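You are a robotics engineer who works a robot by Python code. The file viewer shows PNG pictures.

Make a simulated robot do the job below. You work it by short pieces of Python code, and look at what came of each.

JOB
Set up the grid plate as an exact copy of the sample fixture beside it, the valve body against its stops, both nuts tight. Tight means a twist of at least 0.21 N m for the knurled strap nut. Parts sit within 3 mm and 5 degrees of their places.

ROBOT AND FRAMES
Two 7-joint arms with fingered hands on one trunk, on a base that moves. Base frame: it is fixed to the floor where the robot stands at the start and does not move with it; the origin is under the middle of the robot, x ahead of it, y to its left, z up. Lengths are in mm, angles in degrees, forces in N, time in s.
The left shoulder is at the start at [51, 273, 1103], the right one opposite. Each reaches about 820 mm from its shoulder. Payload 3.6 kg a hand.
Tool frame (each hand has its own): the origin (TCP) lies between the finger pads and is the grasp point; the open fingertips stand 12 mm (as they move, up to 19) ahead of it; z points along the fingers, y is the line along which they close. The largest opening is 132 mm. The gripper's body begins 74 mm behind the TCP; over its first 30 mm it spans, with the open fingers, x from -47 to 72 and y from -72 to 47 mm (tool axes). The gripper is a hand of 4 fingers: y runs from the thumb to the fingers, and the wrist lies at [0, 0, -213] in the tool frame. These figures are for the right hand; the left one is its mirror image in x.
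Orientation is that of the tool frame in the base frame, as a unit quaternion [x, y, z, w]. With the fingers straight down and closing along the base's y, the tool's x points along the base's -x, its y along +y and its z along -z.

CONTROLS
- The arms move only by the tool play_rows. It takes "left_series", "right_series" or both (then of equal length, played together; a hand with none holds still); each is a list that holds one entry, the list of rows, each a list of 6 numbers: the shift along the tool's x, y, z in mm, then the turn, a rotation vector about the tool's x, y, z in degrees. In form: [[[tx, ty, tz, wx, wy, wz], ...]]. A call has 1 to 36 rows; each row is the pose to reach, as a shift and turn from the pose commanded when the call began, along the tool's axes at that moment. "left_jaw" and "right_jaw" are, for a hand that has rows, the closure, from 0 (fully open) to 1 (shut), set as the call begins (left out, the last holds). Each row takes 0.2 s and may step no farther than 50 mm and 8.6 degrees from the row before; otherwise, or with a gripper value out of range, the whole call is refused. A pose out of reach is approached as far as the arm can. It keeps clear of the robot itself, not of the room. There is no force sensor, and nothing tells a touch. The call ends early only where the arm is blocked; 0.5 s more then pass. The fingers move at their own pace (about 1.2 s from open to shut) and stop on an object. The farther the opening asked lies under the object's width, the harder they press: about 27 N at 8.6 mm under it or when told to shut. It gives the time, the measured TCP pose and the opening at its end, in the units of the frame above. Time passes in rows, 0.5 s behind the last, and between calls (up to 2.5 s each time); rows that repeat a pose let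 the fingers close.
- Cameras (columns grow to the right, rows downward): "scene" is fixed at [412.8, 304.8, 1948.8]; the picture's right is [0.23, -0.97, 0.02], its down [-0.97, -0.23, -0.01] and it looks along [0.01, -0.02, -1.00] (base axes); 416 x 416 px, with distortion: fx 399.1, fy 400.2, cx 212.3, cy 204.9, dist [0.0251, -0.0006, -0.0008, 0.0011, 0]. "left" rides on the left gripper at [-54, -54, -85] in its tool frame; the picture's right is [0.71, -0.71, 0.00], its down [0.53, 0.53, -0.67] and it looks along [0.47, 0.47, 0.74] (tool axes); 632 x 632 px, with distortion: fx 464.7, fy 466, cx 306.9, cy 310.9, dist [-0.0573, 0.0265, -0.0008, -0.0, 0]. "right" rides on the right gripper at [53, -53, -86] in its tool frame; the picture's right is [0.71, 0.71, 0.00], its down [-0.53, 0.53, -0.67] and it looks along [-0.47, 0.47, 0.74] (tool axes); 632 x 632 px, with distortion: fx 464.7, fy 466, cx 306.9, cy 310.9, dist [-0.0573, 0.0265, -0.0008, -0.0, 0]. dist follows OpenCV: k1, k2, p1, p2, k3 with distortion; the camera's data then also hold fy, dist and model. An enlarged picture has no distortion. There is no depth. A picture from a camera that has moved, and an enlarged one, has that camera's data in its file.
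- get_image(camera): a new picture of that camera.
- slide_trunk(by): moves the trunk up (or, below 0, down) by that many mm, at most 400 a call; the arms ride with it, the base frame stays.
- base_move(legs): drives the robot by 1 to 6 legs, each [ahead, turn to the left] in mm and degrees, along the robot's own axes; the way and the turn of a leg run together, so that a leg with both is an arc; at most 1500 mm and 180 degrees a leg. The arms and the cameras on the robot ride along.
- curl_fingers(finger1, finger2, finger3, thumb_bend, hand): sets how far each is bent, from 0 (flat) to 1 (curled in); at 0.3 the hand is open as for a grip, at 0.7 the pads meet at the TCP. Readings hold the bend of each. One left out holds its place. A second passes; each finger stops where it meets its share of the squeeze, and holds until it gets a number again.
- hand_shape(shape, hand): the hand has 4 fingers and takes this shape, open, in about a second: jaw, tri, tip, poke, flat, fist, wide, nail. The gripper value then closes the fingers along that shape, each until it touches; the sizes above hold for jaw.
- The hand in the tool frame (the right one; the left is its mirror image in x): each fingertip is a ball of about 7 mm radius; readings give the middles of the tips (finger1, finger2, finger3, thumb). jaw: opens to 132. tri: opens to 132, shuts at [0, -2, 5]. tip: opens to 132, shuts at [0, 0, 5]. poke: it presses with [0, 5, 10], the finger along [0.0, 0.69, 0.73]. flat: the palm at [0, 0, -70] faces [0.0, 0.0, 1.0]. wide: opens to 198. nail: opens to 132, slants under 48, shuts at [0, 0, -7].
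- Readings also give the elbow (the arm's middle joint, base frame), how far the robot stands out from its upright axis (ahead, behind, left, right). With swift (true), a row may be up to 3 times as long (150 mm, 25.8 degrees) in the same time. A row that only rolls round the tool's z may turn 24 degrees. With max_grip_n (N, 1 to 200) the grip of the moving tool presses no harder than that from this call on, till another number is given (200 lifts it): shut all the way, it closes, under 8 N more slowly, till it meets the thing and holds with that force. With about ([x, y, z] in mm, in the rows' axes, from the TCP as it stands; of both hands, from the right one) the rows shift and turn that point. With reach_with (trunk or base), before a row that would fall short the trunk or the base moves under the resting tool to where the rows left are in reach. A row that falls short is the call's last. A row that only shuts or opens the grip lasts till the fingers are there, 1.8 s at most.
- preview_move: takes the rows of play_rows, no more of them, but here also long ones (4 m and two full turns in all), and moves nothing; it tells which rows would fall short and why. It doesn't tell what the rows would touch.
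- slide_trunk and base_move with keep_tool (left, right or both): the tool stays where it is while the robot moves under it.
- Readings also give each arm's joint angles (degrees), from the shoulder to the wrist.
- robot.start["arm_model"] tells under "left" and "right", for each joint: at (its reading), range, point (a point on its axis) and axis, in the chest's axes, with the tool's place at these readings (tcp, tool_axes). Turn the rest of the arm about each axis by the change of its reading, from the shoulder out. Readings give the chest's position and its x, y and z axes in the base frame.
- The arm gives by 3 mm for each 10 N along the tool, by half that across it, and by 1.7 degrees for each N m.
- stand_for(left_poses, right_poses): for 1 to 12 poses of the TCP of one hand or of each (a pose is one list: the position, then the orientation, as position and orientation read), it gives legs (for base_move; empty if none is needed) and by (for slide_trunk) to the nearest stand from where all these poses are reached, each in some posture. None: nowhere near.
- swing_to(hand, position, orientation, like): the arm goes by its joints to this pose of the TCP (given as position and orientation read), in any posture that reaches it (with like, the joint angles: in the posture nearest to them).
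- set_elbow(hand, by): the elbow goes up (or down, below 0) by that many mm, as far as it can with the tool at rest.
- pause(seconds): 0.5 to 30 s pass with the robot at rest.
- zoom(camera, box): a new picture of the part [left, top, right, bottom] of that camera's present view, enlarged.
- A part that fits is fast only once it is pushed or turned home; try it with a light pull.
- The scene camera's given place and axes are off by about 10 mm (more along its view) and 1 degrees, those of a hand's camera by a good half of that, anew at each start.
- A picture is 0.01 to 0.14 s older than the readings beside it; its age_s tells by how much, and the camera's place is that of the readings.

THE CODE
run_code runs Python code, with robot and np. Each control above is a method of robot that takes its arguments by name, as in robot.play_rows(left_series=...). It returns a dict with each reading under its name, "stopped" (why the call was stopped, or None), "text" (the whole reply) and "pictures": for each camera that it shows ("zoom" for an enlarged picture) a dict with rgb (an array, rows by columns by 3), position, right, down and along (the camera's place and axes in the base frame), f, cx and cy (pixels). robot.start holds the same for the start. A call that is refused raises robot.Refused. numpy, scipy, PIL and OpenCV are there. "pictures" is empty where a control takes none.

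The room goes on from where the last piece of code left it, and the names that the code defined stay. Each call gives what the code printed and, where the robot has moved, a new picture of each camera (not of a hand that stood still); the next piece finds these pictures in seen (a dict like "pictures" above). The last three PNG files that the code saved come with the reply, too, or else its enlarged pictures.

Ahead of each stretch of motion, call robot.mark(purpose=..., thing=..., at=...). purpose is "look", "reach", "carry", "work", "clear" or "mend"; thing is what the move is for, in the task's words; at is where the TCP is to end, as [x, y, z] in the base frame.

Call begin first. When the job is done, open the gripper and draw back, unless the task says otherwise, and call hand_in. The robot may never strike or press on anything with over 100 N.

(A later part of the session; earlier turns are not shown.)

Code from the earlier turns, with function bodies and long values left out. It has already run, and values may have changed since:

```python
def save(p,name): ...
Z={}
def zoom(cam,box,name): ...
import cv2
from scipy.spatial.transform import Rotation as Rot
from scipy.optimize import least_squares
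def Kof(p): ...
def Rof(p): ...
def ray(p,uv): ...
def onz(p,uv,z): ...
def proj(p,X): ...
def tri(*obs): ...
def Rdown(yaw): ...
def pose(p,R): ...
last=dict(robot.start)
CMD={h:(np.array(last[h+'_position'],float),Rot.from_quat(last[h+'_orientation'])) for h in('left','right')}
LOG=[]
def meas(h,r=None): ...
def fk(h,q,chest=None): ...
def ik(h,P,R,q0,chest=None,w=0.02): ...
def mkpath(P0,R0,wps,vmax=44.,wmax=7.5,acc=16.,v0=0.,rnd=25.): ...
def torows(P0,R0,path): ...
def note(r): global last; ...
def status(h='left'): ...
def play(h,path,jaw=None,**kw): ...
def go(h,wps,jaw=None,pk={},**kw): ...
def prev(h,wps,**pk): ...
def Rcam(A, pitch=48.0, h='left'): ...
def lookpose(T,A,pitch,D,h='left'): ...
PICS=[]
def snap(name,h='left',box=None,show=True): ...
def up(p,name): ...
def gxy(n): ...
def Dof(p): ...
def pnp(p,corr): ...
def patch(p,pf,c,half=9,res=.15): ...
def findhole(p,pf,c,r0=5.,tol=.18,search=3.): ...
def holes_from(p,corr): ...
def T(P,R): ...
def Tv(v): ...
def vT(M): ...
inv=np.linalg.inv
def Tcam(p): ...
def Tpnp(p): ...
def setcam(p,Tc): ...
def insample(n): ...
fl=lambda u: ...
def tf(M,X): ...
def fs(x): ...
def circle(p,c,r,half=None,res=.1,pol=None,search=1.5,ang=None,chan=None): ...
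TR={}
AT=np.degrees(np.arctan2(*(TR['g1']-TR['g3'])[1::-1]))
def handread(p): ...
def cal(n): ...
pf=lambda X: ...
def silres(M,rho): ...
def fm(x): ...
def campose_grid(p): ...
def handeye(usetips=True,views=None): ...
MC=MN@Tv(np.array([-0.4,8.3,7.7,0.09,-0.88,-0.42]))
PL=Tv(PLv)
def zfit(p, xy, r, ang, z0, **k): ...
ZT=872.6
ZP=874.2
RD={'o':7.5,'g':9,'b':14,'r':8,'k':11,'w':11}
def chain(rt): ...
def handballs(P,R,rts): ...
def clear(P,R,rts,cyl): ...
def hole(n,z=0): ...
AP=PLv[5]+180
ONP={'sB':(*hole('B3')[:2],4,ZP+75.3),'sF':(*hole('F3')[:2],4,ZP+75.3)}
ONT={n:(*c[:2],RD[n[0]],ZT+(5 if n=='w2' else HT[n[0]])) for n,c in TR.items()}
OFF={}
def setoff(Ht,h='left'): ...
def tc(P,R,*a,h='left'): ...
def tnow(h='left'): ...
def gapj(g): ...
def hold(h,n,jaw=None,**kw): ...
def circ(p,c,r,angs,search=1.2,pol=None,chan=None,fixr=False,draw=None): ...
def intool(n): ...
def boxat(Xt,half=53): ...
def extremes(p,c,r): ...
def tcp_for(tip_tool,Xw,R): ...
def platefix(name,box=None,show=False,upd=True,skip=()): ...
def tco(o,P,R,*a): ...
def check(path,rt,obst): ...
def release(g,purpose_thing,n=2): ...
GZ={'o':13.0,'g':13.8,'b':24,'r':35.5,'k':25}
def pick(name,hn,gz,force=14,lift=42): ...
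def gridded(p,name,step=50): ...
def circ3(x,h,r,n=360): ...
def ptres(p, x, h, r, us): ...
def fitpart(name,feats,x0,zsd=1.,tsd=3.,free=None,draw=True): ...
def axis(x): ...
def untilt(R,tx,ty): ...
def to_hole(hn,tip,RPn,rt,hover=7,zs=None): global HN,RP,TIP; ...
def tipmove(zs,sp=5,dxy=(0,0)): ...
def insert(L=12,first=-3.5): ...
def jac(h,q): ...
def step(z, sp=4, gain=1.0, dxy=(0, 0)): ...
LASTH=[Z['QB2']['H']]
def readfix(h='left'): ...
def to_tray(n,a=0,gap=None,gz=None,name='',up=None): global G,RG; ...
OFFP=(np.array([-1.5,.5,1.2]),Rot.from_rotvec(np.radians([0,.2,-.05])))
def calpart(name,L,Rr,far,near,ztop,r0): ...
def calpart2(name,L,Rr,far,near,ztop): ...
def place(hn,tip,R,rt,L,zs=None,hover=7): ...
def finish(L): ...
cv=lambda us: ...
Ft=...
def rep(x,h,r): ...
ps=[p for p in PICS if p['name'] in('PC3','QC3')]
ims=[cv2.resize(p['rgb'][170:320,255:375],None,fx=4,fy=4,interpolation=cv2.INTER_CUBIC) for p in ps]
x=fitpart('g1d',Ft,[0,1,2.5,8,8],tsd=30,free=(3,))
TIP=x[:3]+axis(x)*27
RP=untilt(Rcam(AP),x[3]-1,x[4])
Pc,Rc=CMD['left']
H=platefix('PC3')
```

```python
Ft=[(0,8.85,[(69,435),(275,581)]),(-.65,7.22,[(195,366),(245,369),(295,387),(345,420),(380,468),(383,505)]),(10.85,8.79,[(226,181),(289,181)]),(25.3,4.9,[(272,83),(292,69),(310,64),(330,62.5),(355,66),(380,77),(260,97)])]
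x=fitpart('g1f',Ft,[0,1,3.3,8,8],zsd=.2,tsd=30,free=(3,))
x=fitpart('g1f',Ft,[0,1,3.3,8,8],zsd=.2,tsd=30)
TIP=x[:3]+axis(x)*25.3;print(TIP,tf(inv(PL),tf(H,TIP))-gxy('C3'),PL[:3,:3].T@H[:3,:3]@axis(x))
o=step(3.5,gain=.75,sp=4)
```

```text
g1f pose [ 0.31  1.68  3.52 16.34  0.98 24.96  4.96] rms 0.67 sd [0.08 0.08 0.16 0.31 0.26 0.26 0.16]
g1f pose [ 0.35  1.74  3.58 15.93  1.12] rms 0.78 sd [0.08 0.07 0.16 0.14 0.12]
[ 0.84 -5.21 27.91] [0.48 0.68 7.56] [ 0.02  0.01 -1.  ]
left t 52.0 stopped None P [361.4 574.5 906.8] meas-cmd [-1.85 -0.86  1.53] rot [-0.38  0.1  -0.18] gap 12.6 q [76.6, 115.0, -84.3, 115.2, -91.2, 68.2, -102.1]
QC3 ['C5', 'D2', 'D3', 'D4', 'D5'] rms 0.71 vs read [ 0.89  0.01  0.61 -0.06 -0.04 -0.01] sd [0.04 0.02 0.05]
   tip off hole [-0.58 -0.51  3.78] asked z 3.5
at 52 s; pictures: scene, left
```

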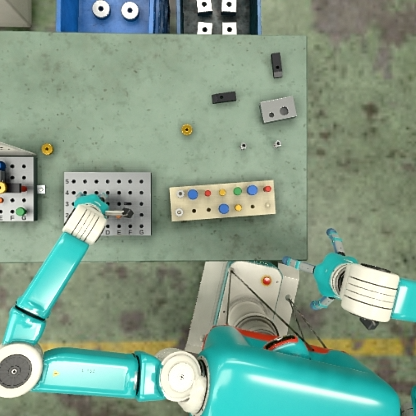

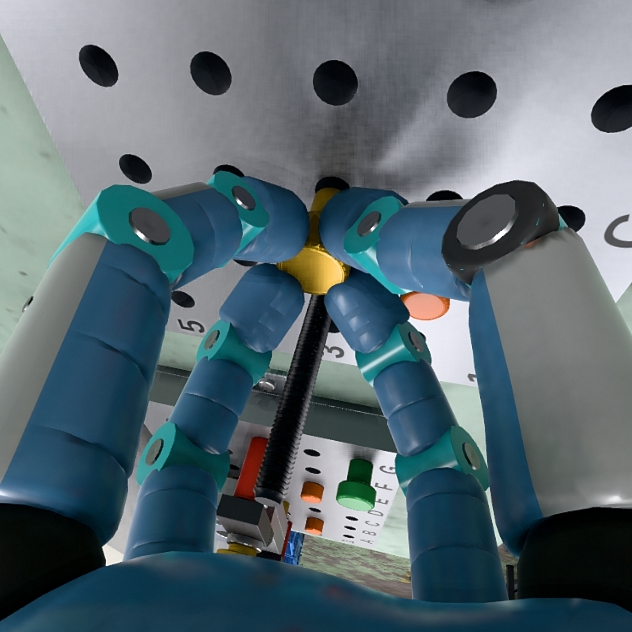

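```python
o=step(-1.5,gain=.45,sp=2.5)
p=snap('g1g',box=[262,175,392,305])
```

```text
left t 53.1 stopped None P [362.1 575.2 906.2] meas-cmd [-1.43  0.05  6.21] rot [-0.08 -0.1  -0.18] gap 12.7 q [76.3, 114.8, -84.3, 115.3, -91.7, 67.7, -101.7]
QC3 ['A5', 'D2', 'D3', 'D4', 'D5'] rms 0.89 vs read [ 0.43 -0.17  0.32 -0.07 -0.03 -0.03] sd [0.03 0.01 0.04]
   tip off hole [0.02 0.33 2.53] asked z -1.5
at 53 s; pictures: scene, g1g.png
```

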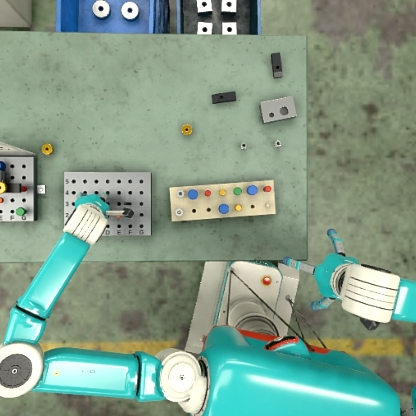

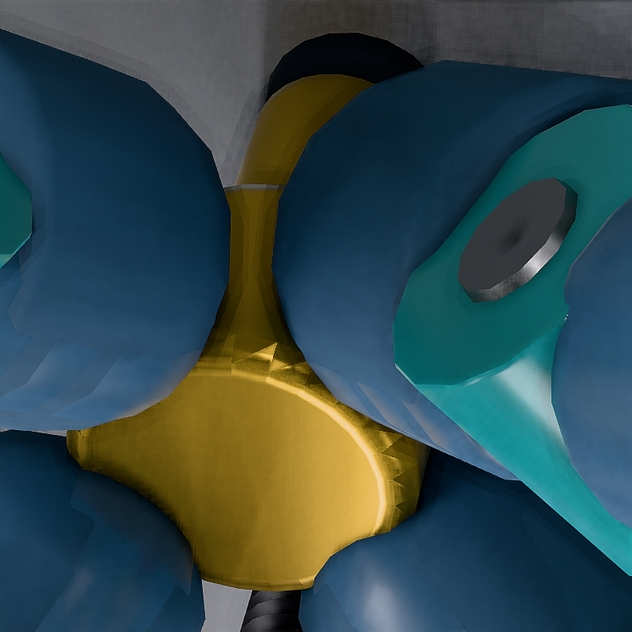

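```python
p=snap('R1','right');print(proj(p,[hole('C3'),hole('C3',20),hole('E2'),hole('G3'),TR['g2'],TR['g3']]))
p=snap('g1h',box=[295,165,365,235])
```

```text
[[590.78 378.41]
 [597.76 390.55]
 [581.83 348.3 ]
 [529.98 345.11]
 [371.48 293.21]
 [361.07 246.95]]
at 53 s; pictures: R1.png, g1h.png
```

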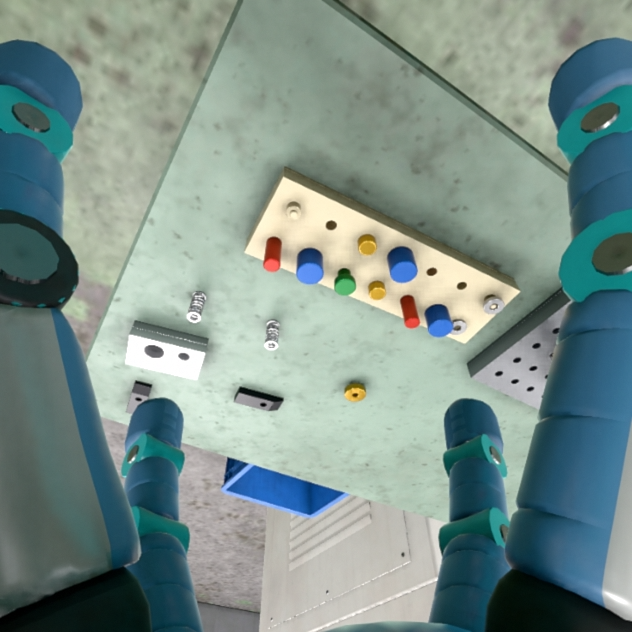

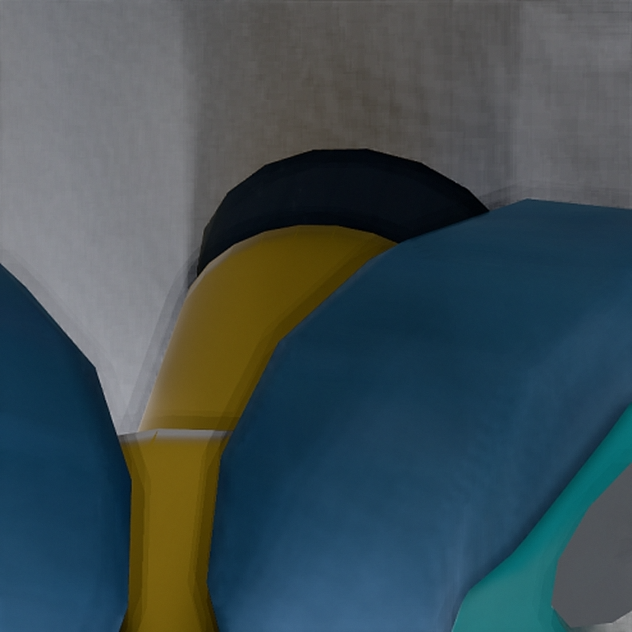

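```python
H=LASTH[0];q=setcam(Z['g1h'],inv(PL)@H@MC)
arc=[(205,272),(225,252),(270,230),(320,225),(360,230),(398,242)]
E=np.array([onz(q,u,0.1) for u in arc])[:,:2]
s=least_squares(lambda a:np.hypot(*(E-a[:2]).T)-a[2],[-32,0,4.9]);print('free',s.x-[-30,0,0],s.fun)
s=least_squares(lambda a:np.hypot(*(E-a[:2]).T)-4.85,[-32,0]);print('fixed',s.x-[-30,0],s.fun)
tipc=tf(inv(H)@PL,[*s.x,0]);print('tool',tipc)
E=np.array([onz(q,u,0) for u in [(199,268),(204,232),(230,190),(270,165),(312,151),(365,149),(420,162),(465,188),(488,211)]])[:,:2]
s=least_squares(lambda a:np.hypot(*(E-a[:2]).T)-a[2],[-32,0,4.9]);print('hole',s.x-[-30,0,0])
# check head sizes on the sample (pad at E3) and on the tray
c=insample('L3c');print('sample pad',extremes(c,gxy('E3'),9),631-np.array([263,168,250]),'orange',extremes(c,gxy('E2'),7.5),631-np.array([136,50,308]))
print('red',extremes(c,gxy('G3'),8),631-np.array([515,418,380]))
```

```text
free [-2.63  0.66  4.93] [-0.01  0.01  0.02 -0.02 -0.02  0.02]
fixed [-2.55  0.69] [-0.    0.01  0.01 -0.03 -0.02  0.03]
tool [ 2.52 -3.9  30.85]
hole [-0.07 -0.08  5.12]
sample pad [367.75 461.42 425.22 378.77] [368 463 381] orange [495.02 580.32 364.68 319.33] [495 581 323]
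red [115.69 213.21 304.18 247.74] [116 213 251]
at 53 s; pictures: none, as the robot has not moved
```

```python
TIP=np.array([2.3,-4.2,31.5]);print(tf(inv(PL),tf(H,TIP))-gxy('C3'))
Pc,Rc=CMD['left']
OFFm=np.array([-1.7,-.5,.9])
def aim(z,off=None,dxy=(0,0)):
    Rt=Rot.from_matrix(LASTH[0][:3,:3]);return hole(HN,z)+PL[:3,:3]@np.r_[dxy,0]-Rt.apply(TIP)-(OFFm if off is None else off)
def look():
    Hn=platefix('Q'+HN,upd=False)
    if Hn is None:Hn=handread(Z['Q'+HN])
    LASTH[0]=Hn;o=tf(inv(PL),tf(Hn,TIP))-gxy(HN);print('   tip off hole',o,'offset',Hn[:3,3]-CMD['left'][0]);return o
go('left',[(Pc+[0,0,6.5],Rc,5,1),(aim(1.5),Rc,3)])
o=look();p=snap('g1i',box=[295,165,365,235])
```

```text
[-2.3   0.78 -0.7 ]
left t 54.2 stopped None P [360.7 572.7 907.9] meas-cmd [-2.65  0.06  1.59] rot [-0.24  0.18 -0.16] gap 13.1 q [76.5, 114.8, -83.9, 115.6, -91.2, 68.5, -101.6]
QC3 ['A5', 'D2', 'D3', 'D4', 'D5'] rms 1.14 vs read [-0.56 -0.85 -0.08  0.   -0.   -0.01] sd [0.03 0.02 0.05]
   tip off hole [-0.   -0.46  1.32] offset [-1.95 -0.47  0.74]
at 54 s; pictures: scene, g1i.png
```

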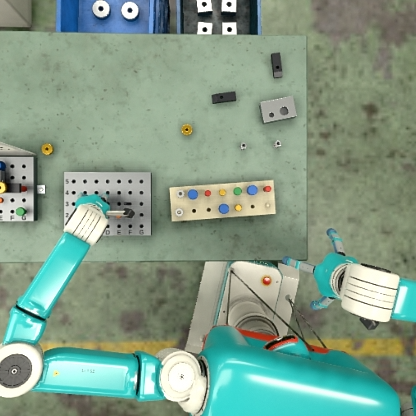

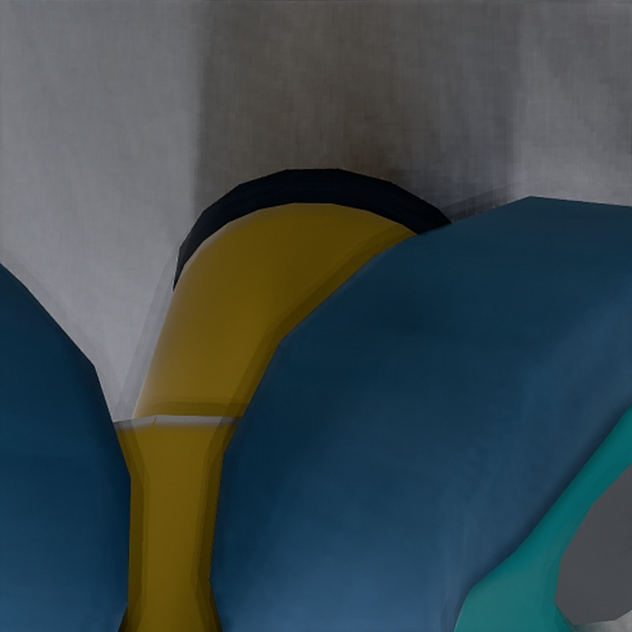

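```python
q=setcam(Z['g1i'],inv(PL)@LASTH[0]@MC)
E=np.array([onz(q,u,o[2]) for u in [(190,255),(215,228),(255,209),(300,202),(355,208),(390,220),(415,234)]])[:,:2]
s=least_squares(lambda a:np.hypot(*(E-a[:2]).T)-4.88,[-30,0]);print(s.x-[-30,0])
Pc,Rc=CMD['left']
go('left',[(Pc+PL[:3,:3]@[.1,.1,-3.8],Rc,2.5)])
o=look()
```

```text
[-0.1  -0.06]
left t 55.1 stopped None P [362.3 572.2 903.3] meas-cmd [-1.17 -0.37  0.79] rot [-0.24  0.18 -0.16] gap 13.1 q [76.0, 114.6, -84.1, 115.6, -91.6, 67.9, -101.2]
QC3 ['D2', 'D3', 'D4', 'D5'] rms 0.54 vs read [ 0.34  0.17  0.63 -0.08 -0.07  0.02] sd [0.06 0.04 0.09]
   tip off hole [-0.3   0.05 -2.93] offset [-1.69 -0.04  0.29]
at 55 s; pictures: scene, left
```

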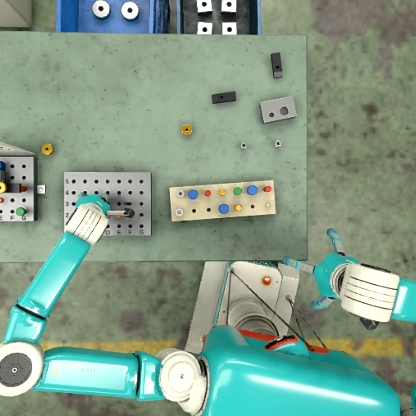

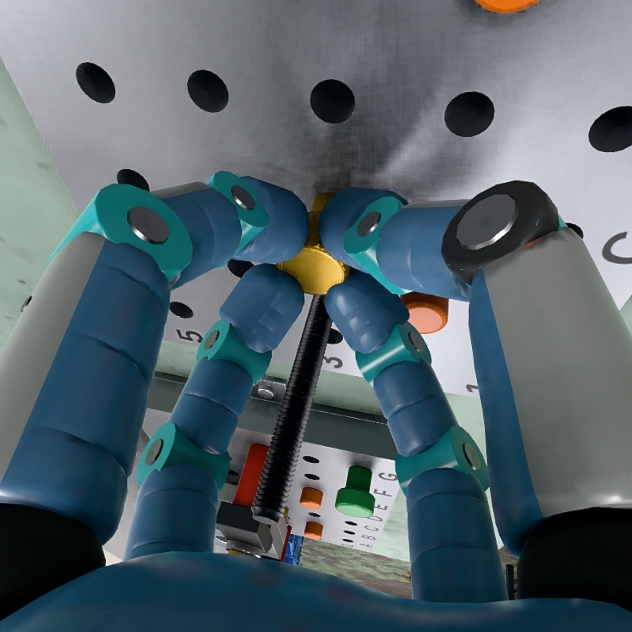

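```python
Pc,Rc=CMD['left']
go('left',[(Pc+[0,0,-11.3],Rc,6)])
o=look();p=snap('g1j',box=[262,175,392,305])
```

```text
left t 56.0 stopped None P [361.9 571.5 892.7] meas-cmd [-1.57 -1.07  1.49] rot [-0.24  0.18 -0.16] gap 13.1 q [74.9, 114.1, -84.9, 115.8, -92.7, 66.2, -100.4]
QC3 ['D2', 'D3', 'D4', 'D5'] rms 0.42 vs read [ 0.8   0.19  0.11 -0.1  -0.1  -0.  ] sd [0.04 0.02 0.09]
   tip off hole [ -0.27  -0.27 -13.62] offset [-2.03 -0.13  0.9 ]
at 56 s; pictures: scene, left, g1j.png
```

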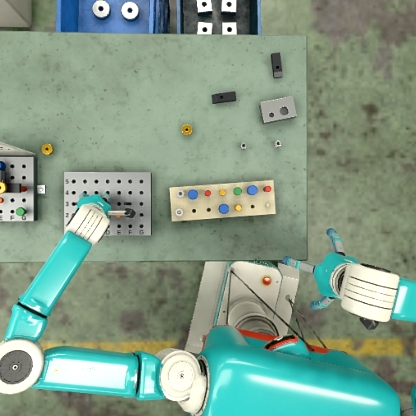

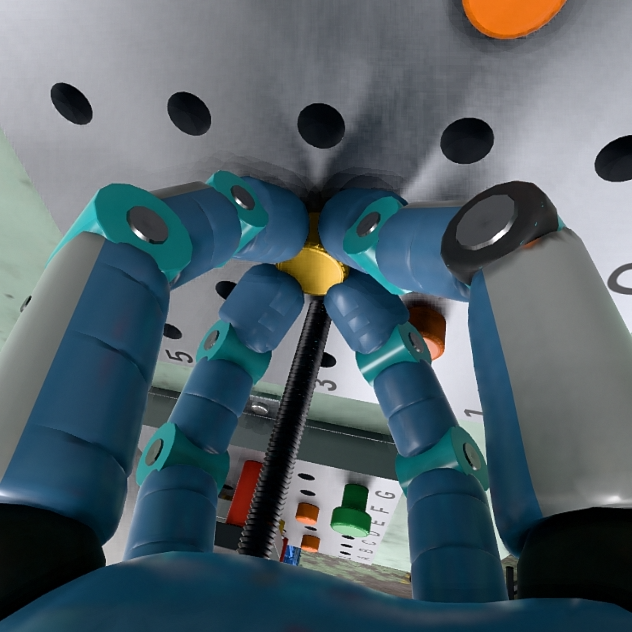

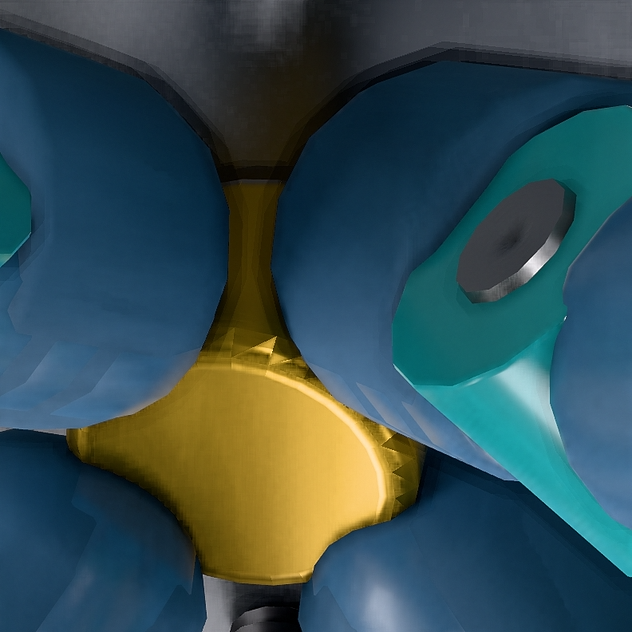

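```python
H=LASTH[0];x=fitpart('g1f',Ft,[0,1,3.3,8,8],zsd=.2,tsd=30)
C=inv(PL)@H@MC;o=C[:3,3];c=tf(inv(PL)@H,x[:3]);d=c-o;t=((np.array([-30,0])-o[:2])@d[:2])/(d[:2]@d[:2]);print('scale',t,o+t*d,'tool',tf(inv(H)@PL,o+t*d))
release(25,'gold pad in C3',n=3)
p=snap('g1k',box=[255,170,395,310]);Hk=platefix('g1l',upd=False)
q=setcam(p,inv(PL)@Hk@MC);o_=p['rgb'].copy();t=np.linspace(0,6.28,60)
for r,z in((9,0),(9,10.8),(7.3,12)):
    for u in proj(q,gxy('C3')+np.c_[r*np.cos(t),r*np.sin(t),z+0*t]):cv2.circle(o_,(int(round(u[0])),int(round(u[1]))),1,(255,0,255),-1)
save(o_,'g1k_o.png')
```

```text
g1f pose [ 0.35  1.74  3.58 15.93  1.12] rms 0.78 sd [0.08 0.07 0.16 0.14 0.12]
scale 1.0220068238633808 [-30.11  -0.48  13.29] tool [1.38 2.78 5.53]
left t 57.7 stopped None P [362.5 572.5 892.4] meas-cmd [-0.97 -0.07  1.19] rot [-0.24  0.18 -0.16] gap 24.8 q [74.9, 114.0, -84.9, 115.8, -92.7, 66.2, -100.3]
g1l ['A5', 'D2', 'D3', 'D4', 'D5'] rms 1.09 vs read [ 0.12 -0.21  0.47 -0.   -0.06 -0.02] sd [0.02 0.01 0.04]
at 58 s; pictures: scene, left, g1k.png, g1k_o.png
```

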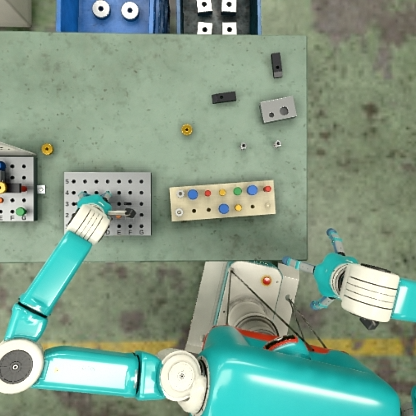

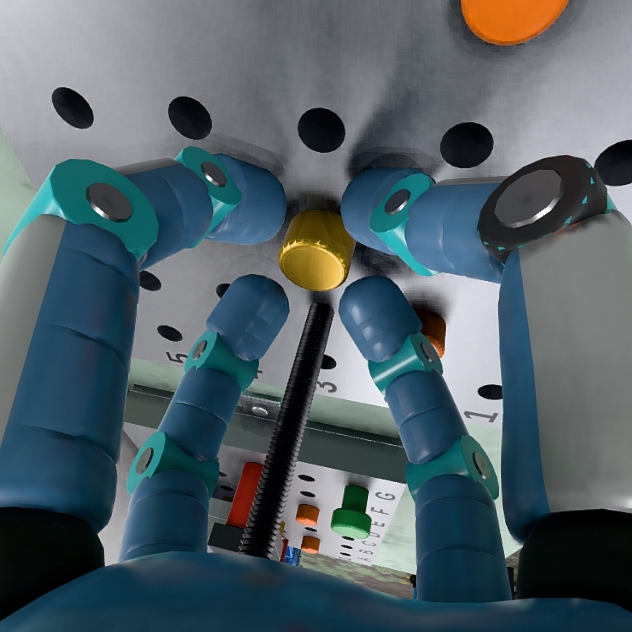

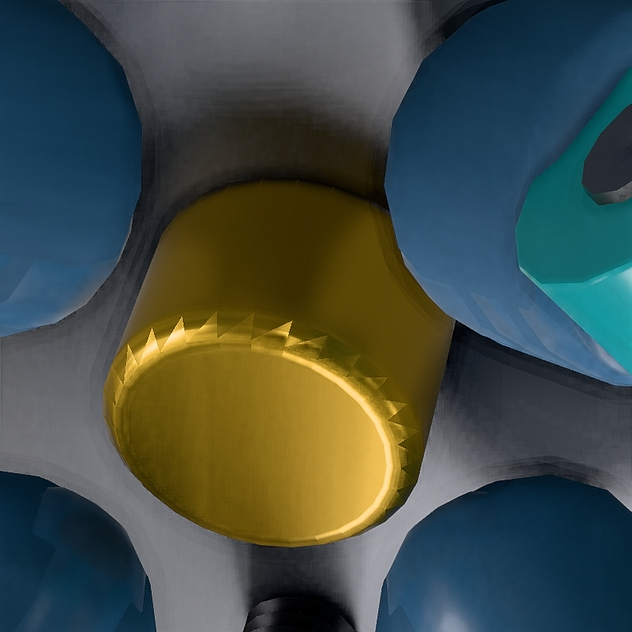

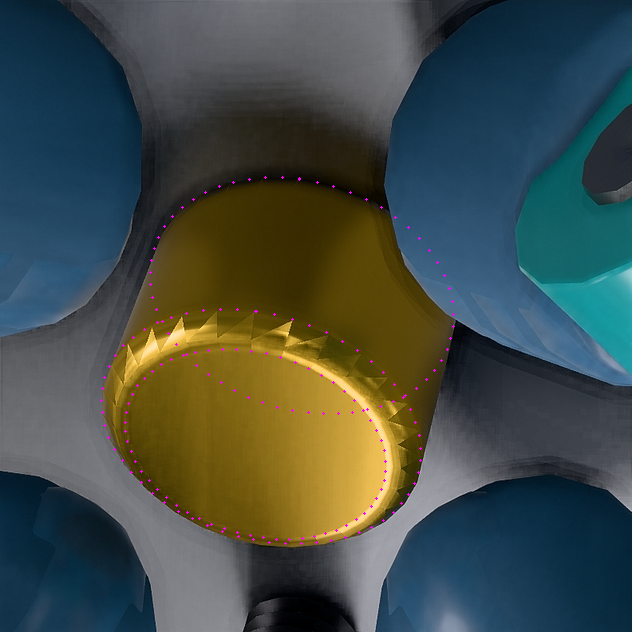

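```python
p=Z['_r'];q=cal(p)
print('o1 hole',circ(q,np.r_[TR['o1'][:2],ZT],5.5,[(0,358)]),TR['o1'])
print('washer',circ(q,np.r_[TR['w1'][:2],885.6],10.9,[(AT-80,AT+80)]),TR['w1'])
o_=Z['g1a']['rgb'].copy();q=cal('g1a');t=np.linspace(0,6.28,60)
for r,z in((9,0),(9,10.8),(7.3,12)):
    for u in proj(q,np.r_[TR['g1'][:2],ZT]+np.c_[r*np.cos(t),r*np.sin(t),z+0*t]):cv2.circle(o_,(int(round(u[0])),int(round(u[1]))),1,(255,0,255),-1)
save(o_,'g1a_o.png')
print(Z['g1a']['f'],Z['g1b']['f'],Z['g1a']['age_s'],p['age_s'])
p=snap('sC','scene',box=[60,165,150,255],show=False);save(cv2.resize(p['rgb'],None,fx=1.6,fy=1.6,interpolation=cv2.INTER_CUBIC),'sC.png')
for n,b in(('g2',None),('g3',None)):
    u=proj(Z['R1'],TR[n])[0]
snap('R2','right',box=[320,215,425,320])
```

```text
o1 hole (array([415.35, 278.52, 872.6 ]), 5.506, 0.014) [415.94 279.18 881.  ]
washer (array([390.92, 355.55, 885.6 ]), 10.475, 0.064) [391.69 355.16 886.  ]
2762.0 2612.5 0.049 0.049
at 58 s; pictures: g1a_o.png, sC.png, R2.png
```

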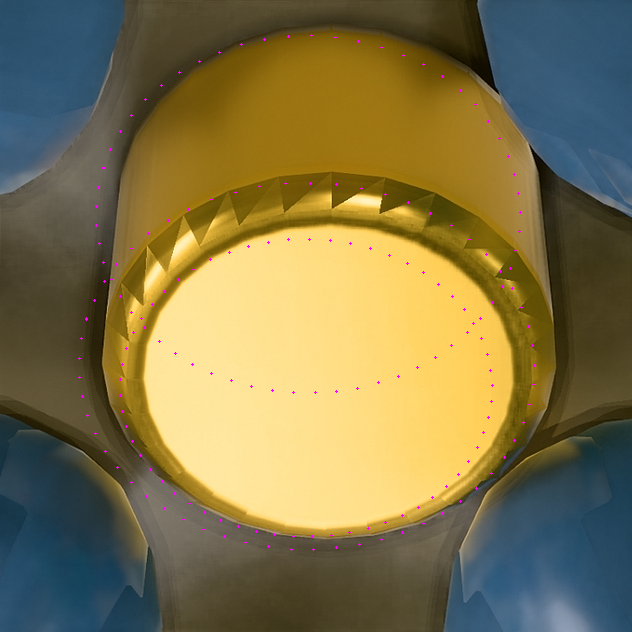

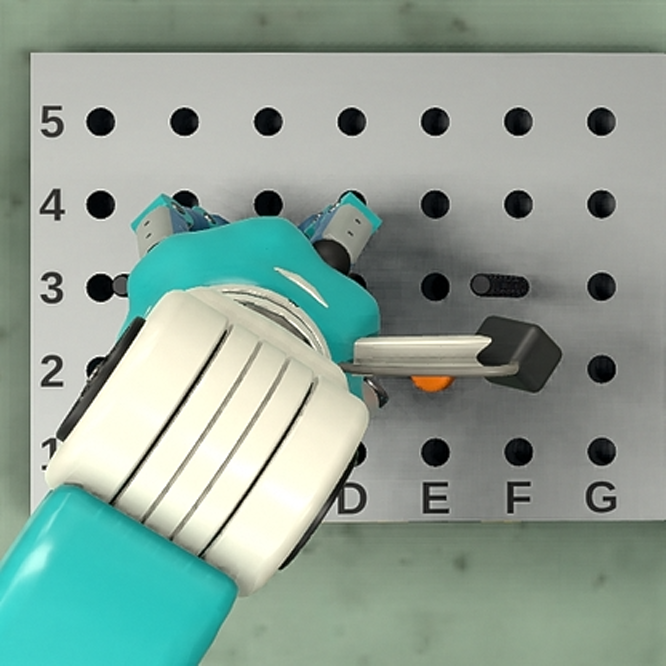

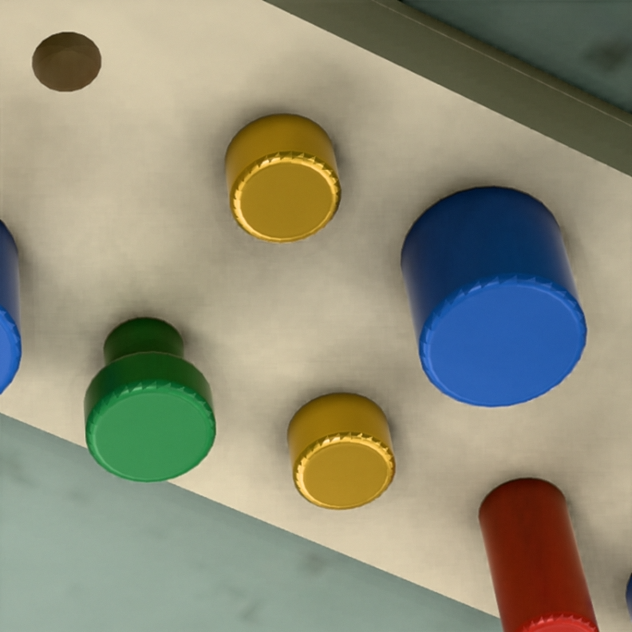

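```python
ONP['C3']=(*hole('C3')[:2],9,ZP+12)
HELD=[]
_hb=handballs
def handballs(P,R,rts):
    B=_hb(P,R,rts)
    if len(HELD):
        h=np.array(HELD,float);B=np.vstack([B,np.c_[R.apply(h[:,:3])+P,h[:,3]]])
    return B
def check(path,rt,obst,lim=-1.):
    c=[]
    for (P0,R0),(P1,R1) in zip([CMD['left']]+path[:-1],path):
        c.append(min(clear(P0+(P1-P0)*t+OFF['left'][0],R1,rt,obst) for t in(.25,.5,.75,1)))
    print('clearance',[x[0] for x in c],min(c))
    assert min(c)[0]>lim,'too close'
OFF['left']=(np.array([-1.7,-.2,.8]),OFF['left'][1])
to_tray('g2',gap=25.5,name='second gold pad')
snap('g2a',box=boxat([0,0,6]))
```

```text
clearance [3.0, 8.5, 9.8, 23.4, 4.9, 6.5, 18.5, 53.5, 47.2, 34.8, 31.6, 20.7, 11.1, 8.7] (3.0, 'C3')
left t 61.1 stopped None P [469.9 255.  900.8] meas-cmd [-1.84  0.09  0.4 ] rot [-0.25  0.14 -0.04] gap 24.3 q [88.1, 65.2, -77.1, 103.9, -81.9, 84.9, -60.7]
offset [-1.75  0.31  0.25] [-0.27  0.2  -0.16]
correction [ -0.15  -1.01 -14.25]
left t 61.8 stopped None P [470.1 253.7 886.2] meas-cmd [-1.52 -0.35  0.05] rot [-0.33  0.28 -0.15] gap 24.3 q [86.7, 64.5, -77.7, 104.1, -83.4, 83.5, -60.2]
offset [-1.66 -0.39  0.06] [-0.26  0.21 -0.15]
at grasp, off [ 0.11 -0.55 -0.19]
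at 62 s; pictures: scene, left, g2a.png
```

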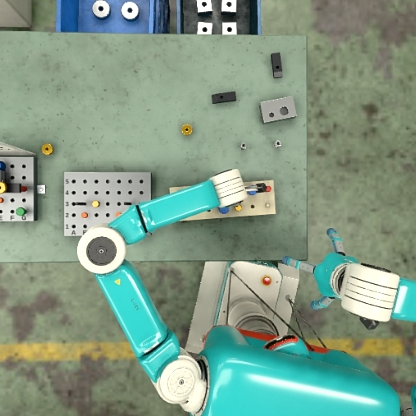

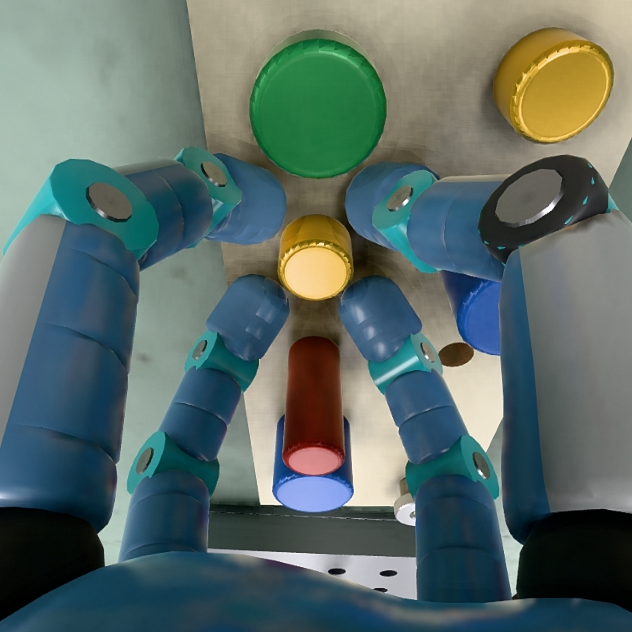

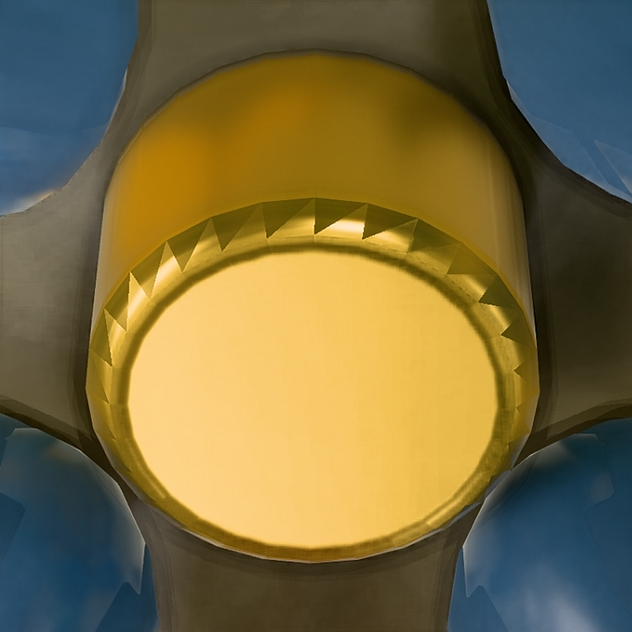

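```python
HUE={'g':(30,60,.55),'o':(10,34,.6),'r':(-15,12,.55),'k':(110,160,.45),'b':(211,232,.6)}
def pmask(p,k):
    hsv=cv2.cvtColor(cv2.GaussianBlur(p['rgb'],(0,0),.8).astype(np.float32)/255,cv2.COLOR_RGB2HSV);h=hsv[...,0].copy();h[h>300]-=360
    a,b,s=HUE[k];m=(h>a)&(h<b)&(hsv[...,1]>s)&(hsv[...,2]>.07)
    fing=(h>180)&(h<235)&(hsv[...,1]>.45)&(hsv[...,2]>.09)
    return m,fing,h,hsv
def tiparc(name,k,zt,r=4.88,c0=(.7,1.1)):
    p=intool(name);m,fing,h,hsv=pmask(p,k)
    m=cv2.morphologyEx(m.astype(np.uint8),cv2.MORPH_OPEN,np.ones((3,3)))>0
    e=extremes(p,np.r_[c0,zt],r);U=[]
    for x in range(int(e[0])-30,int(e[1])+30,3):
        if not 0<=x<632:continue
        y0=max(int(e[3])-70,7);col=m[y0:int(e[3])+110,x]
        if col.any():
            y=y0+int(col.argmax())
            if y>y0 and not fing[y-7:y-2,max(x-4,0):x+5].any():
                v=hsv[y-4:y+5,x,1]*hsv[y-4:y+5,x,2];g=np.diff(v);U.append((x,y-4+g.argmax()+.5))
    E=np.array([onz(p,u,zt)[:2] for u in U])
    s=least_squares(lambda a:np.hypot(*(E-a).T)-r,c0,loss='cauchy',f_scale=.06)
    o=p['rgb'].copy()
    for u in proj(p,circ3(np.r_[s.x,zt,0,0],0,r,60)):cv2.circle(o,(int(round(u[0])),int(round(u[1]))),1,(255,255,255),-1)
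    for u in U:o[int(u[1]),u[0]]=(255,0,255)
    hw=m|((h>HUE[k][0])&(h<HUE[k][1])&(hsv[...,1]>.2));hw[:300]=0
    hw=cv2.morphologyEx(hw.astype(np.uint8),cv2.MORPH_OPEN,np.ones((5,5)));n,lab,st,_=cv2.connectedComponentsWithStats(hw);i=1+st[1:,4].argmax();ex=[st[i,0]-.5,st[i,0]+st[i,2]-.5,st[i,1]+st[i,3]-.5]
    print('tip',s.x,'n',len(U),'res',np.median(np.abs(s.fun)).round(3),'head extremes',ex)
    return np.r_[s.x,zt],ex,o
LS={'o':11.6,'g':15.6,'b':15.6,'r':15.6,'k':15.6}
def carry(k,hn,R,name,force=14,hover=9,rt=None,tip=None):
    global RP,TIP,HN,HELD,GH
    GH=tnow()[0][2]-ZT;HN=hn;RP=R;TIP=np.array([.6,1.1,GH+LS[k]-.5]) if tip is None else np.array(tip)
    hold('left',2,jaw=1,max_grip_n=force)
    HELD=[[0,0,z,5.5] for z in np.arange(GH,TIP[2]-3,4)]+[[0,0,TIP[2]-4,5.5],[0,0,GH-RD[k]*.7,RD[k]*1.1]]
    robot.mark(purpose='carry',thing=name+' to hole '+hn,at=[float(v) for v in hole(hn,GH)])
    Hv=tcp_for(TIP,hole(hn,hover),RP);Pn,Rn=tnow();zs=max(ZP+75.5+TIP[2]+10,976)
    wp=[tc(Pn+[0,0,20],Rn,12,0),tc(np.r_[Pn[:2],zs-8],Rn,None,35),tco(OFFP,np.r_[Hv[:2],zs+6],RP,None,18),tco(OFFP,Hv,RP,24)]
    path=mkpath(*CMD['left'],wp);check(path,rt or RD[k]+5,{**ONP,**ONT},lim=-2.5);play('left',path);OFF['left']=OFFP
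    H=platefix('P'+hn);LASTH[0]=H;t=np.array(last['left_fingertips']);print('finger centre',(t[0,0]+t[2,0])/2,(t[1,1]+t[3,1])/2,'grip height',GH)
    HELD=[]
OFFP=(np.array([-1.6,.1,.9]),Rot.from_rotvec(np.radians([-.05,.2,-.05])))
carry('g','E3',Rcam(AP),'gold pad')
snap('g2b',box=boxat([0,0,9.5],56),show=False)
TIP,ex,o_=tiparc('g2b','g',TIP[2]);save(o_,'g2b.png')
c=least_squares(lambda x:extremes(intool('g2b'),x,8.9)[:3]-ex,[.1,1,3]).x;print('head',c,'tip off hole',tf(inv(PL),tf(LASTH[0],TIP))-gxy(HN))
```

```text
left t 62.9 stopped None P [470.  253.8 886.2] meas-cmd [-1.62 -0.25  0.05] rot [-0.25  0.14 -0.15] gap 12.1 q [86.7, 64.5, -77.7, 104.1, -83.4, 83.5, -60.2]
clearance [7.4, 8.4, 12.8, 24.9, 34.9, 41.7, 55.3, 66.6, 37.8, 11.5, 10.7, 13.4, 6.9, 6.9, 6.9] (6.9, 'sF')
left t 66.6 stopped None P [376.9 517.6 911.6] meas-cmd [-1.49  0.76  0.59] rot [-0.05  0.2  -0.32] gap 12.6 q [73.1, 105.4, -74.9, 107.1, -75.9, 79.6, -104.2]
PE3 ['A4', 'F1', 'F2', 'F4', 'F5'] rms 0.67 vs read [-0.57  0.47  0.28 -0.04  0.05 -0.1 ] sd [0.03 0.02 0.02]
offset [-0.97  0.32  0.85] [ 0.01  0.18 -0.21]
finger centre 0.9500000000000002 1.1000000000000005 grip height 13.60647641303035
Traceback (most recent call last):
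  File "code62", line 43, in <module>
    TIP,ex,o_=tiparc('g2b','g',TIP[2]);save(o_,'g2b.png')
              ~~~~~~^^^^^^^^^^^^^^^^^^
  File "code62", line 20, in tiparc
    s=least_squares(lambda a:np.hypot(*(E-a).T)-r,c0,loss='cauchy',f_scale=.06)
  File "code62", line 20, in <lambda>
    s=least_squares(lambda a:np.hypot(*(E-a).T)-r,c0,loss='cauchy',f_scale=.06)
                                        ~^~
ValueError: operands could not be broadcast together with shapes (0,) (2,)
at 67 s; pictures: scene, left, 210_zoom.png
```

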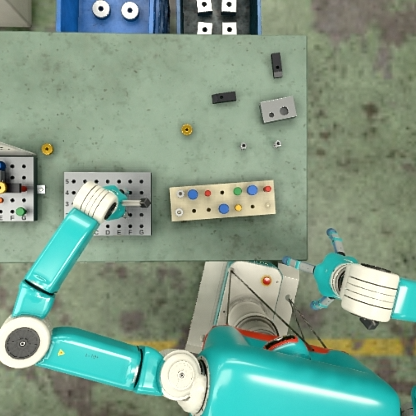

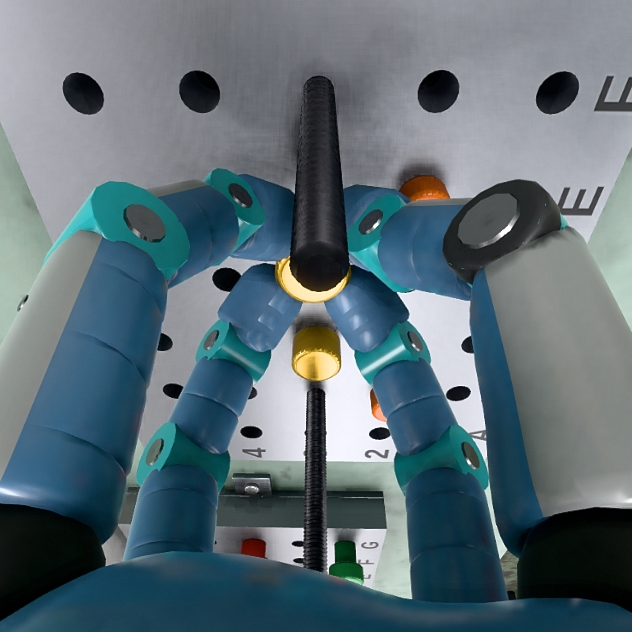

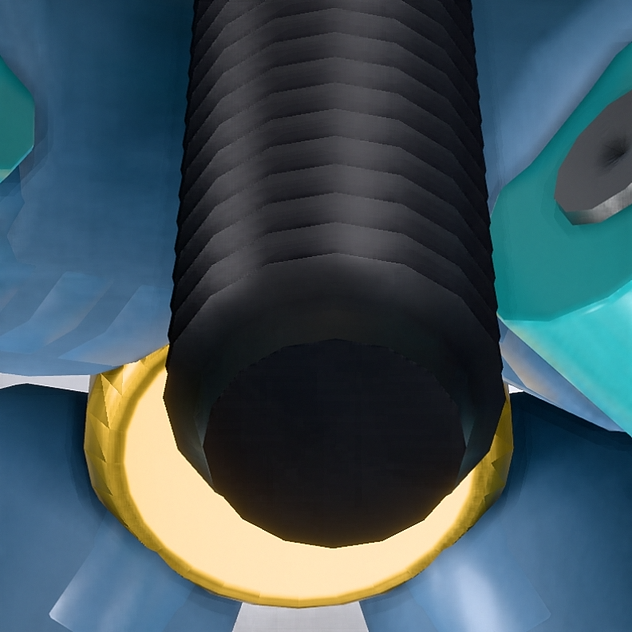

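```python
def headfit(name,ex,r,z0,zsd=.5):
    s=least_squares(lambda x:np.r_[(extremes(intool(name),x,r)[:3]-ex)/2.,(x[2]-z0)/zsd],[.1,1,z0]);print('head',s.x,s.fun);return s.x
c0=headfit('g2a',[86,539,562],8.9,GH-11.3);headfit('g1a',[104,554,537],8.9,2.6);headfit('g1b',[98,524,598],8.9,2.2)
c=headfit('g2b',[85,513,608],8.9,c0[2]-.4)
TIP=c+[.15,.2,26.9];print(tf(inv(PL),tf(LASTH[0],TIP))-gxy(HN))
def insert(L,z1=1.5,trust=.55):
    global OFFm
    Rc=CMD['left'][1];offs=[LASTH[0][:3,3]-CMD['left'][0]];m0=OFFP[0]
    OFFm=trust*offs[0]+(1-trust)*m0
    go('left',[(aim(z1+3),Rc,6,0),(aim(z1),Rc,4)]);o=look()
    if o[2]>z1+1.3:print('EARLY CONTACT');return False
    Pc=CMD['left'][0];d=-PL[:3,:3]@np.r_[o[:2]*.5,0]
    if np.hypot(*o[:2])<.35:d*=0
    go('left',[(Pc+d+[0,0,-1],Rc,2,0),(Pc+d+[0,0,-o[2]-2.3],Rc,2.5)]);o=look()
    if o[2]>-1.1:print('NOT IN');return False
    return home(L,o)
def home(L,o,extra=1.2):
    Pc,Rc=CMD['left'];go('left',[(Pc+[0,0,-L-extra-o[2]],Rc,7)]);o=look();return True
insert(15.6)
snap('g2c',box=boxat([0,0,6],56))
```

```text
head [0.49 0.64 2.26] [ 0.07 -0.07 -0.01 -0.09]
head [ 0.43 -0.32  3.02] [-0.62  0.61  0.09  0.84]
head [0.69 0.92 2.36] [-0.25  0.25  0.04  0.33]
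head [0.44 1.37 1.86] [-0.01  0.01  0.    0.01]
[-0.42  1.03  8.89]
left t 67.5 stopped None P [377.1 516.2 905.5] meas-cmd [-0.67 -0.1   1.91] rot [ 0.09  0.28 -0.32] gap 12.5 q [72.4, 105.1, -75.2, 107.4, -76.3, 78.5, -103.9]
QE3 ['A2', 'A4', 'F1', 'F2', 'F4', 'F5'] rms 1.0 vs read [-0.17  0.7  -0.41  0.04 -0.03 -0.07] sd [0.02 0.02 0.02]
   tip off hole [0.52 0.94 1.98] offset [-0.22 -0.06  1.35]
left t 68.4 stopped None P [376.6 516.8 899.5] meas-cmd [-0.66  0.36  0.19] rot [ 0.09  0.28 -0.32] gap 12.0 q [71.8, 105.2, -75.5, 107.7, -76.6, 77.7, -103.7]
QE3 ['A2', 'A4', 'F1', 'F2', 'F4', 'F5'] rms 1.12 vs read [-0.37  0.56 -0.27 -0.07 -0.03 -0.04] sd [0.02 0.01 0.02]
   tip off hole [ 0.09 -0.19 -3.04] offset [-0.91 -0.07  0.61]
left t 69.3 stopped None P [376.3 516.3 887.8] meas-cmd [-0.96 -0.14  2.25] rot [ 0.06  0.17 -0.32] gap 12.0 q [70.5, 104.6, -76.1, 107.7, -77.5, 75.8, -103.6]
QE3 ['A2', 'A4', 'F2', 'F4'] rms 0.98 vs read [-0.73 -0.2  -0.09 -0.02 -0.07 -0.13] sd [0.02 0.02 0.02]
   tip off hole [  0.14   0.04 -15.19] offset [-0.72 -0.07  2.22]
at 69 s; pictures: scene, left, g2c.png
```

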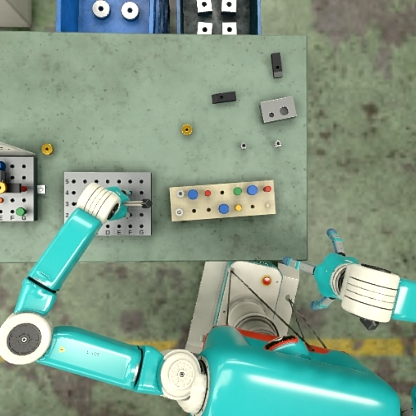

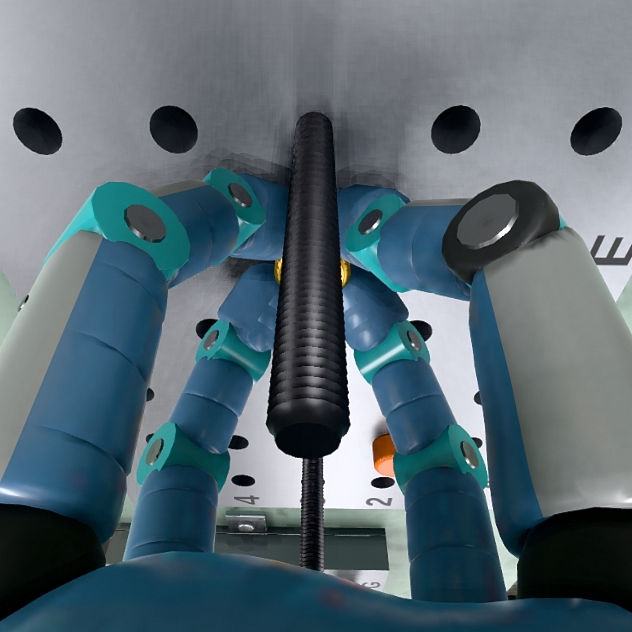

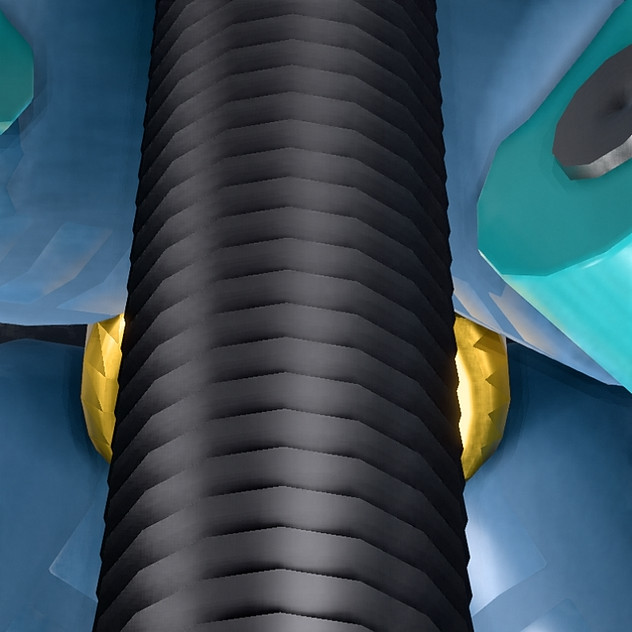

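```python
def besta(n,gap,gz=None):
    ob={m:v for m,v in ONT.items() if m!=n};c=[(min(clear(np.r_[TR[n][:2],ZT+(gz or GZ[n[0]])],Rcam(AT+a),gap/2+6.5,ob)[0],4)-abs(a)*.01,a) for a in range(-14,15,2)];print(max(c));return max(c)[1]
ONP['E3']=(*hole('E3')[:2],9,ZP+12)
release(24.5,'gold pad in E3',n=3)
to_tray('g3',a=besta('g3',24.5),gap=24.5,name='third gold pad')
snap('g3a',box=boxat([0,0,6]))
```

```text
left t 71.2 stopped None P [377.6 516.1 888.2] meas-cmd [ 0.34 -0.34  2.65] rot [ 0.17  0.14 -0.32] gap 25.2 q [70.4, 104.5, -76.1, 107.7, -77.5, 75.7, -103.6]
(0.92, -8)
clearance [1.5, 7.0, 5.7, 8.9, 12.5, 41.8, 53.3, 40.5, 37.9, 39.2, 28.7, 6.9, 1.6] (1.5, 'E3')
left t 74.4 stopped None P [439.8 203.9 900.6] meas-cmd [-1.86  0.8   0.2 ] rot [ 0.   -0.16 -0.14] gap 24.4 q [88.9, 60.2, -76.4, 110.3, -83.3, 85.0, -57.2]
offset [-2.17  0.56 -0.08] [-0.   -0.09 -0.13]
correction [  0.27  -1.26 -13.92]
left t 75.1 stopped None P [438.5 204.  887.6] meas-cmd [-3.39  1.97  1.12] rot [ 0.15 -0.09 -0.14] gap 24.4 q [87.5, 59.7, -77.1, 110.4, -84.9, 83.8, -56.9]
offset [-3.06  1.4   0.32] [ 0.06 -0.04 -0.14]
at grasp, off [-0.93  1.02  0.4 ]
at 75 s; pictures: scene, left, g3a.png
```

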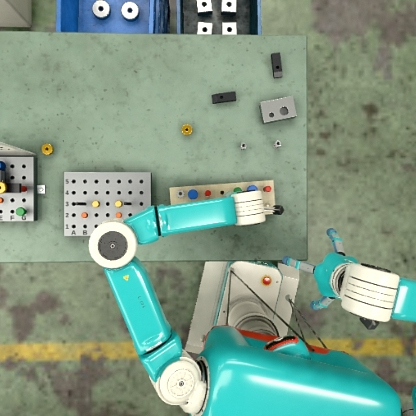

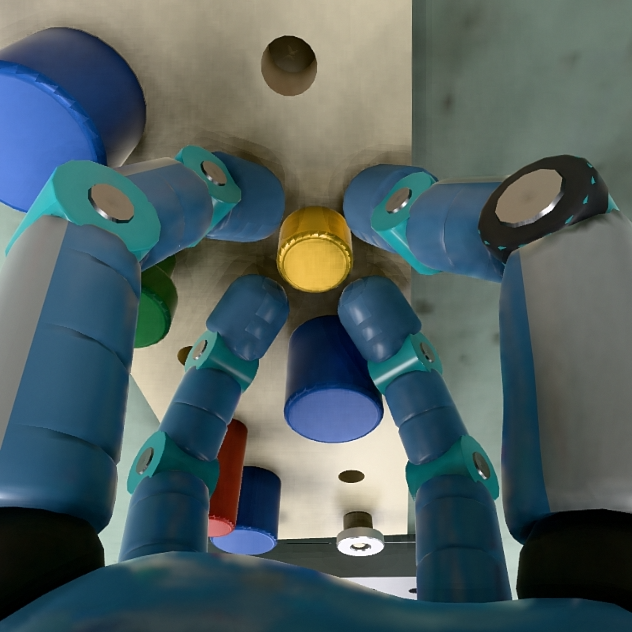

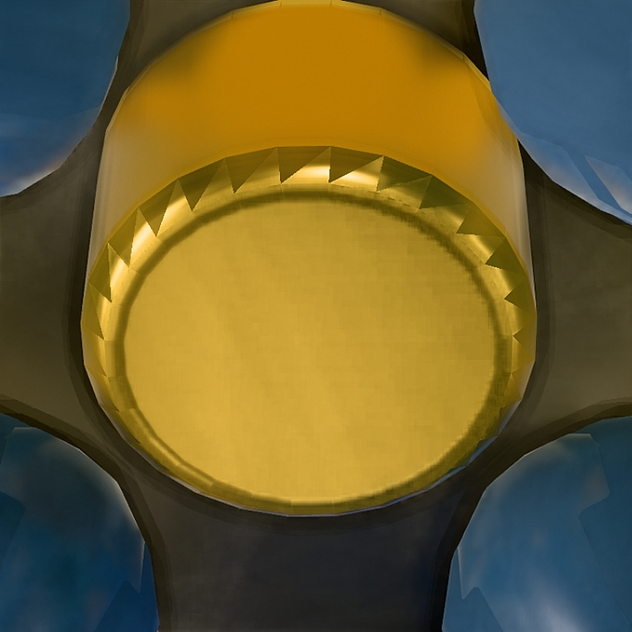

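```python
carry('g','D4',Rcam(AP+45),'gold pad')
c0=headfit('g3a',[81,537,517],8.9,GH-11.3)
snap('g3b',box=boxat([0,0,9.5],56),show=False)
TIP,ex,o_=tiparc('g3b','g',c0[2]-.4+26.9);save(o_,'g3b.png')
c=headfit('g3b',ex,8.9,c0[2]-.4);print('tip off hole',tf(inv(PL),tf(LASTH[0],TIP))-gxy(HN))
```

```text
left t 76.3 stopped None P [438.8 203.8 887.8] meas-cmd [-3.09  1.77  1.32] rot [ 0.   -0.16 -0.14] gap 13.9 q [87.5, 59.7, -77.1, 110.4, -84.9, 83.8, -56.9]
clearance [1.1, 2.8, 9.5, 23.0, 41.4, 48.3, 47.3, 56.4, 65.7, 42.5, 19.4, 19.5, 40.4, 36.8, 26.9, 19.4, 18.7] (1.1, 'b2')
left t 80.1 stopped None P [398.6 553.3 911. ] meas-cmd [-3.04  0.07 -0.6 ] rot [ 0.09 -0.01 -0.3 ] gap 14.3 q [72.5, 102.5, -75.4, 96.8, -75.6, 80.4, -66.8]
PD4 ['A1', 'B1', 'B4', 'D2', 'D5', 'E4'] rms 0.97 vs read [-1.38 -0.68 -0.11  0.02 -0.02 -0.09] sd [0.02 0.02 0.03]
offset [-2.21  0.24 -0.27] [ 0.05 -0.07 -0.23]
finger centre -0.40000000000000036 0.09999999999999964 grip height 14.200704530983444
head [-0.96 -0.59  2.9 ] [-0.  0.  0.  0.]
tip [0.61 0.78] n 49 res 0.06 head extremes [np.float64(86.5), np.float64(518.5), np.float64(631.5)]
head [1.31 2.02 1.55] [ 1.47 -1.46 -0.22 -1.91]
tip off hole [ 0.02 -0.42  7.72]
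at 80 s; pictures: scene, left, g3b.png
```

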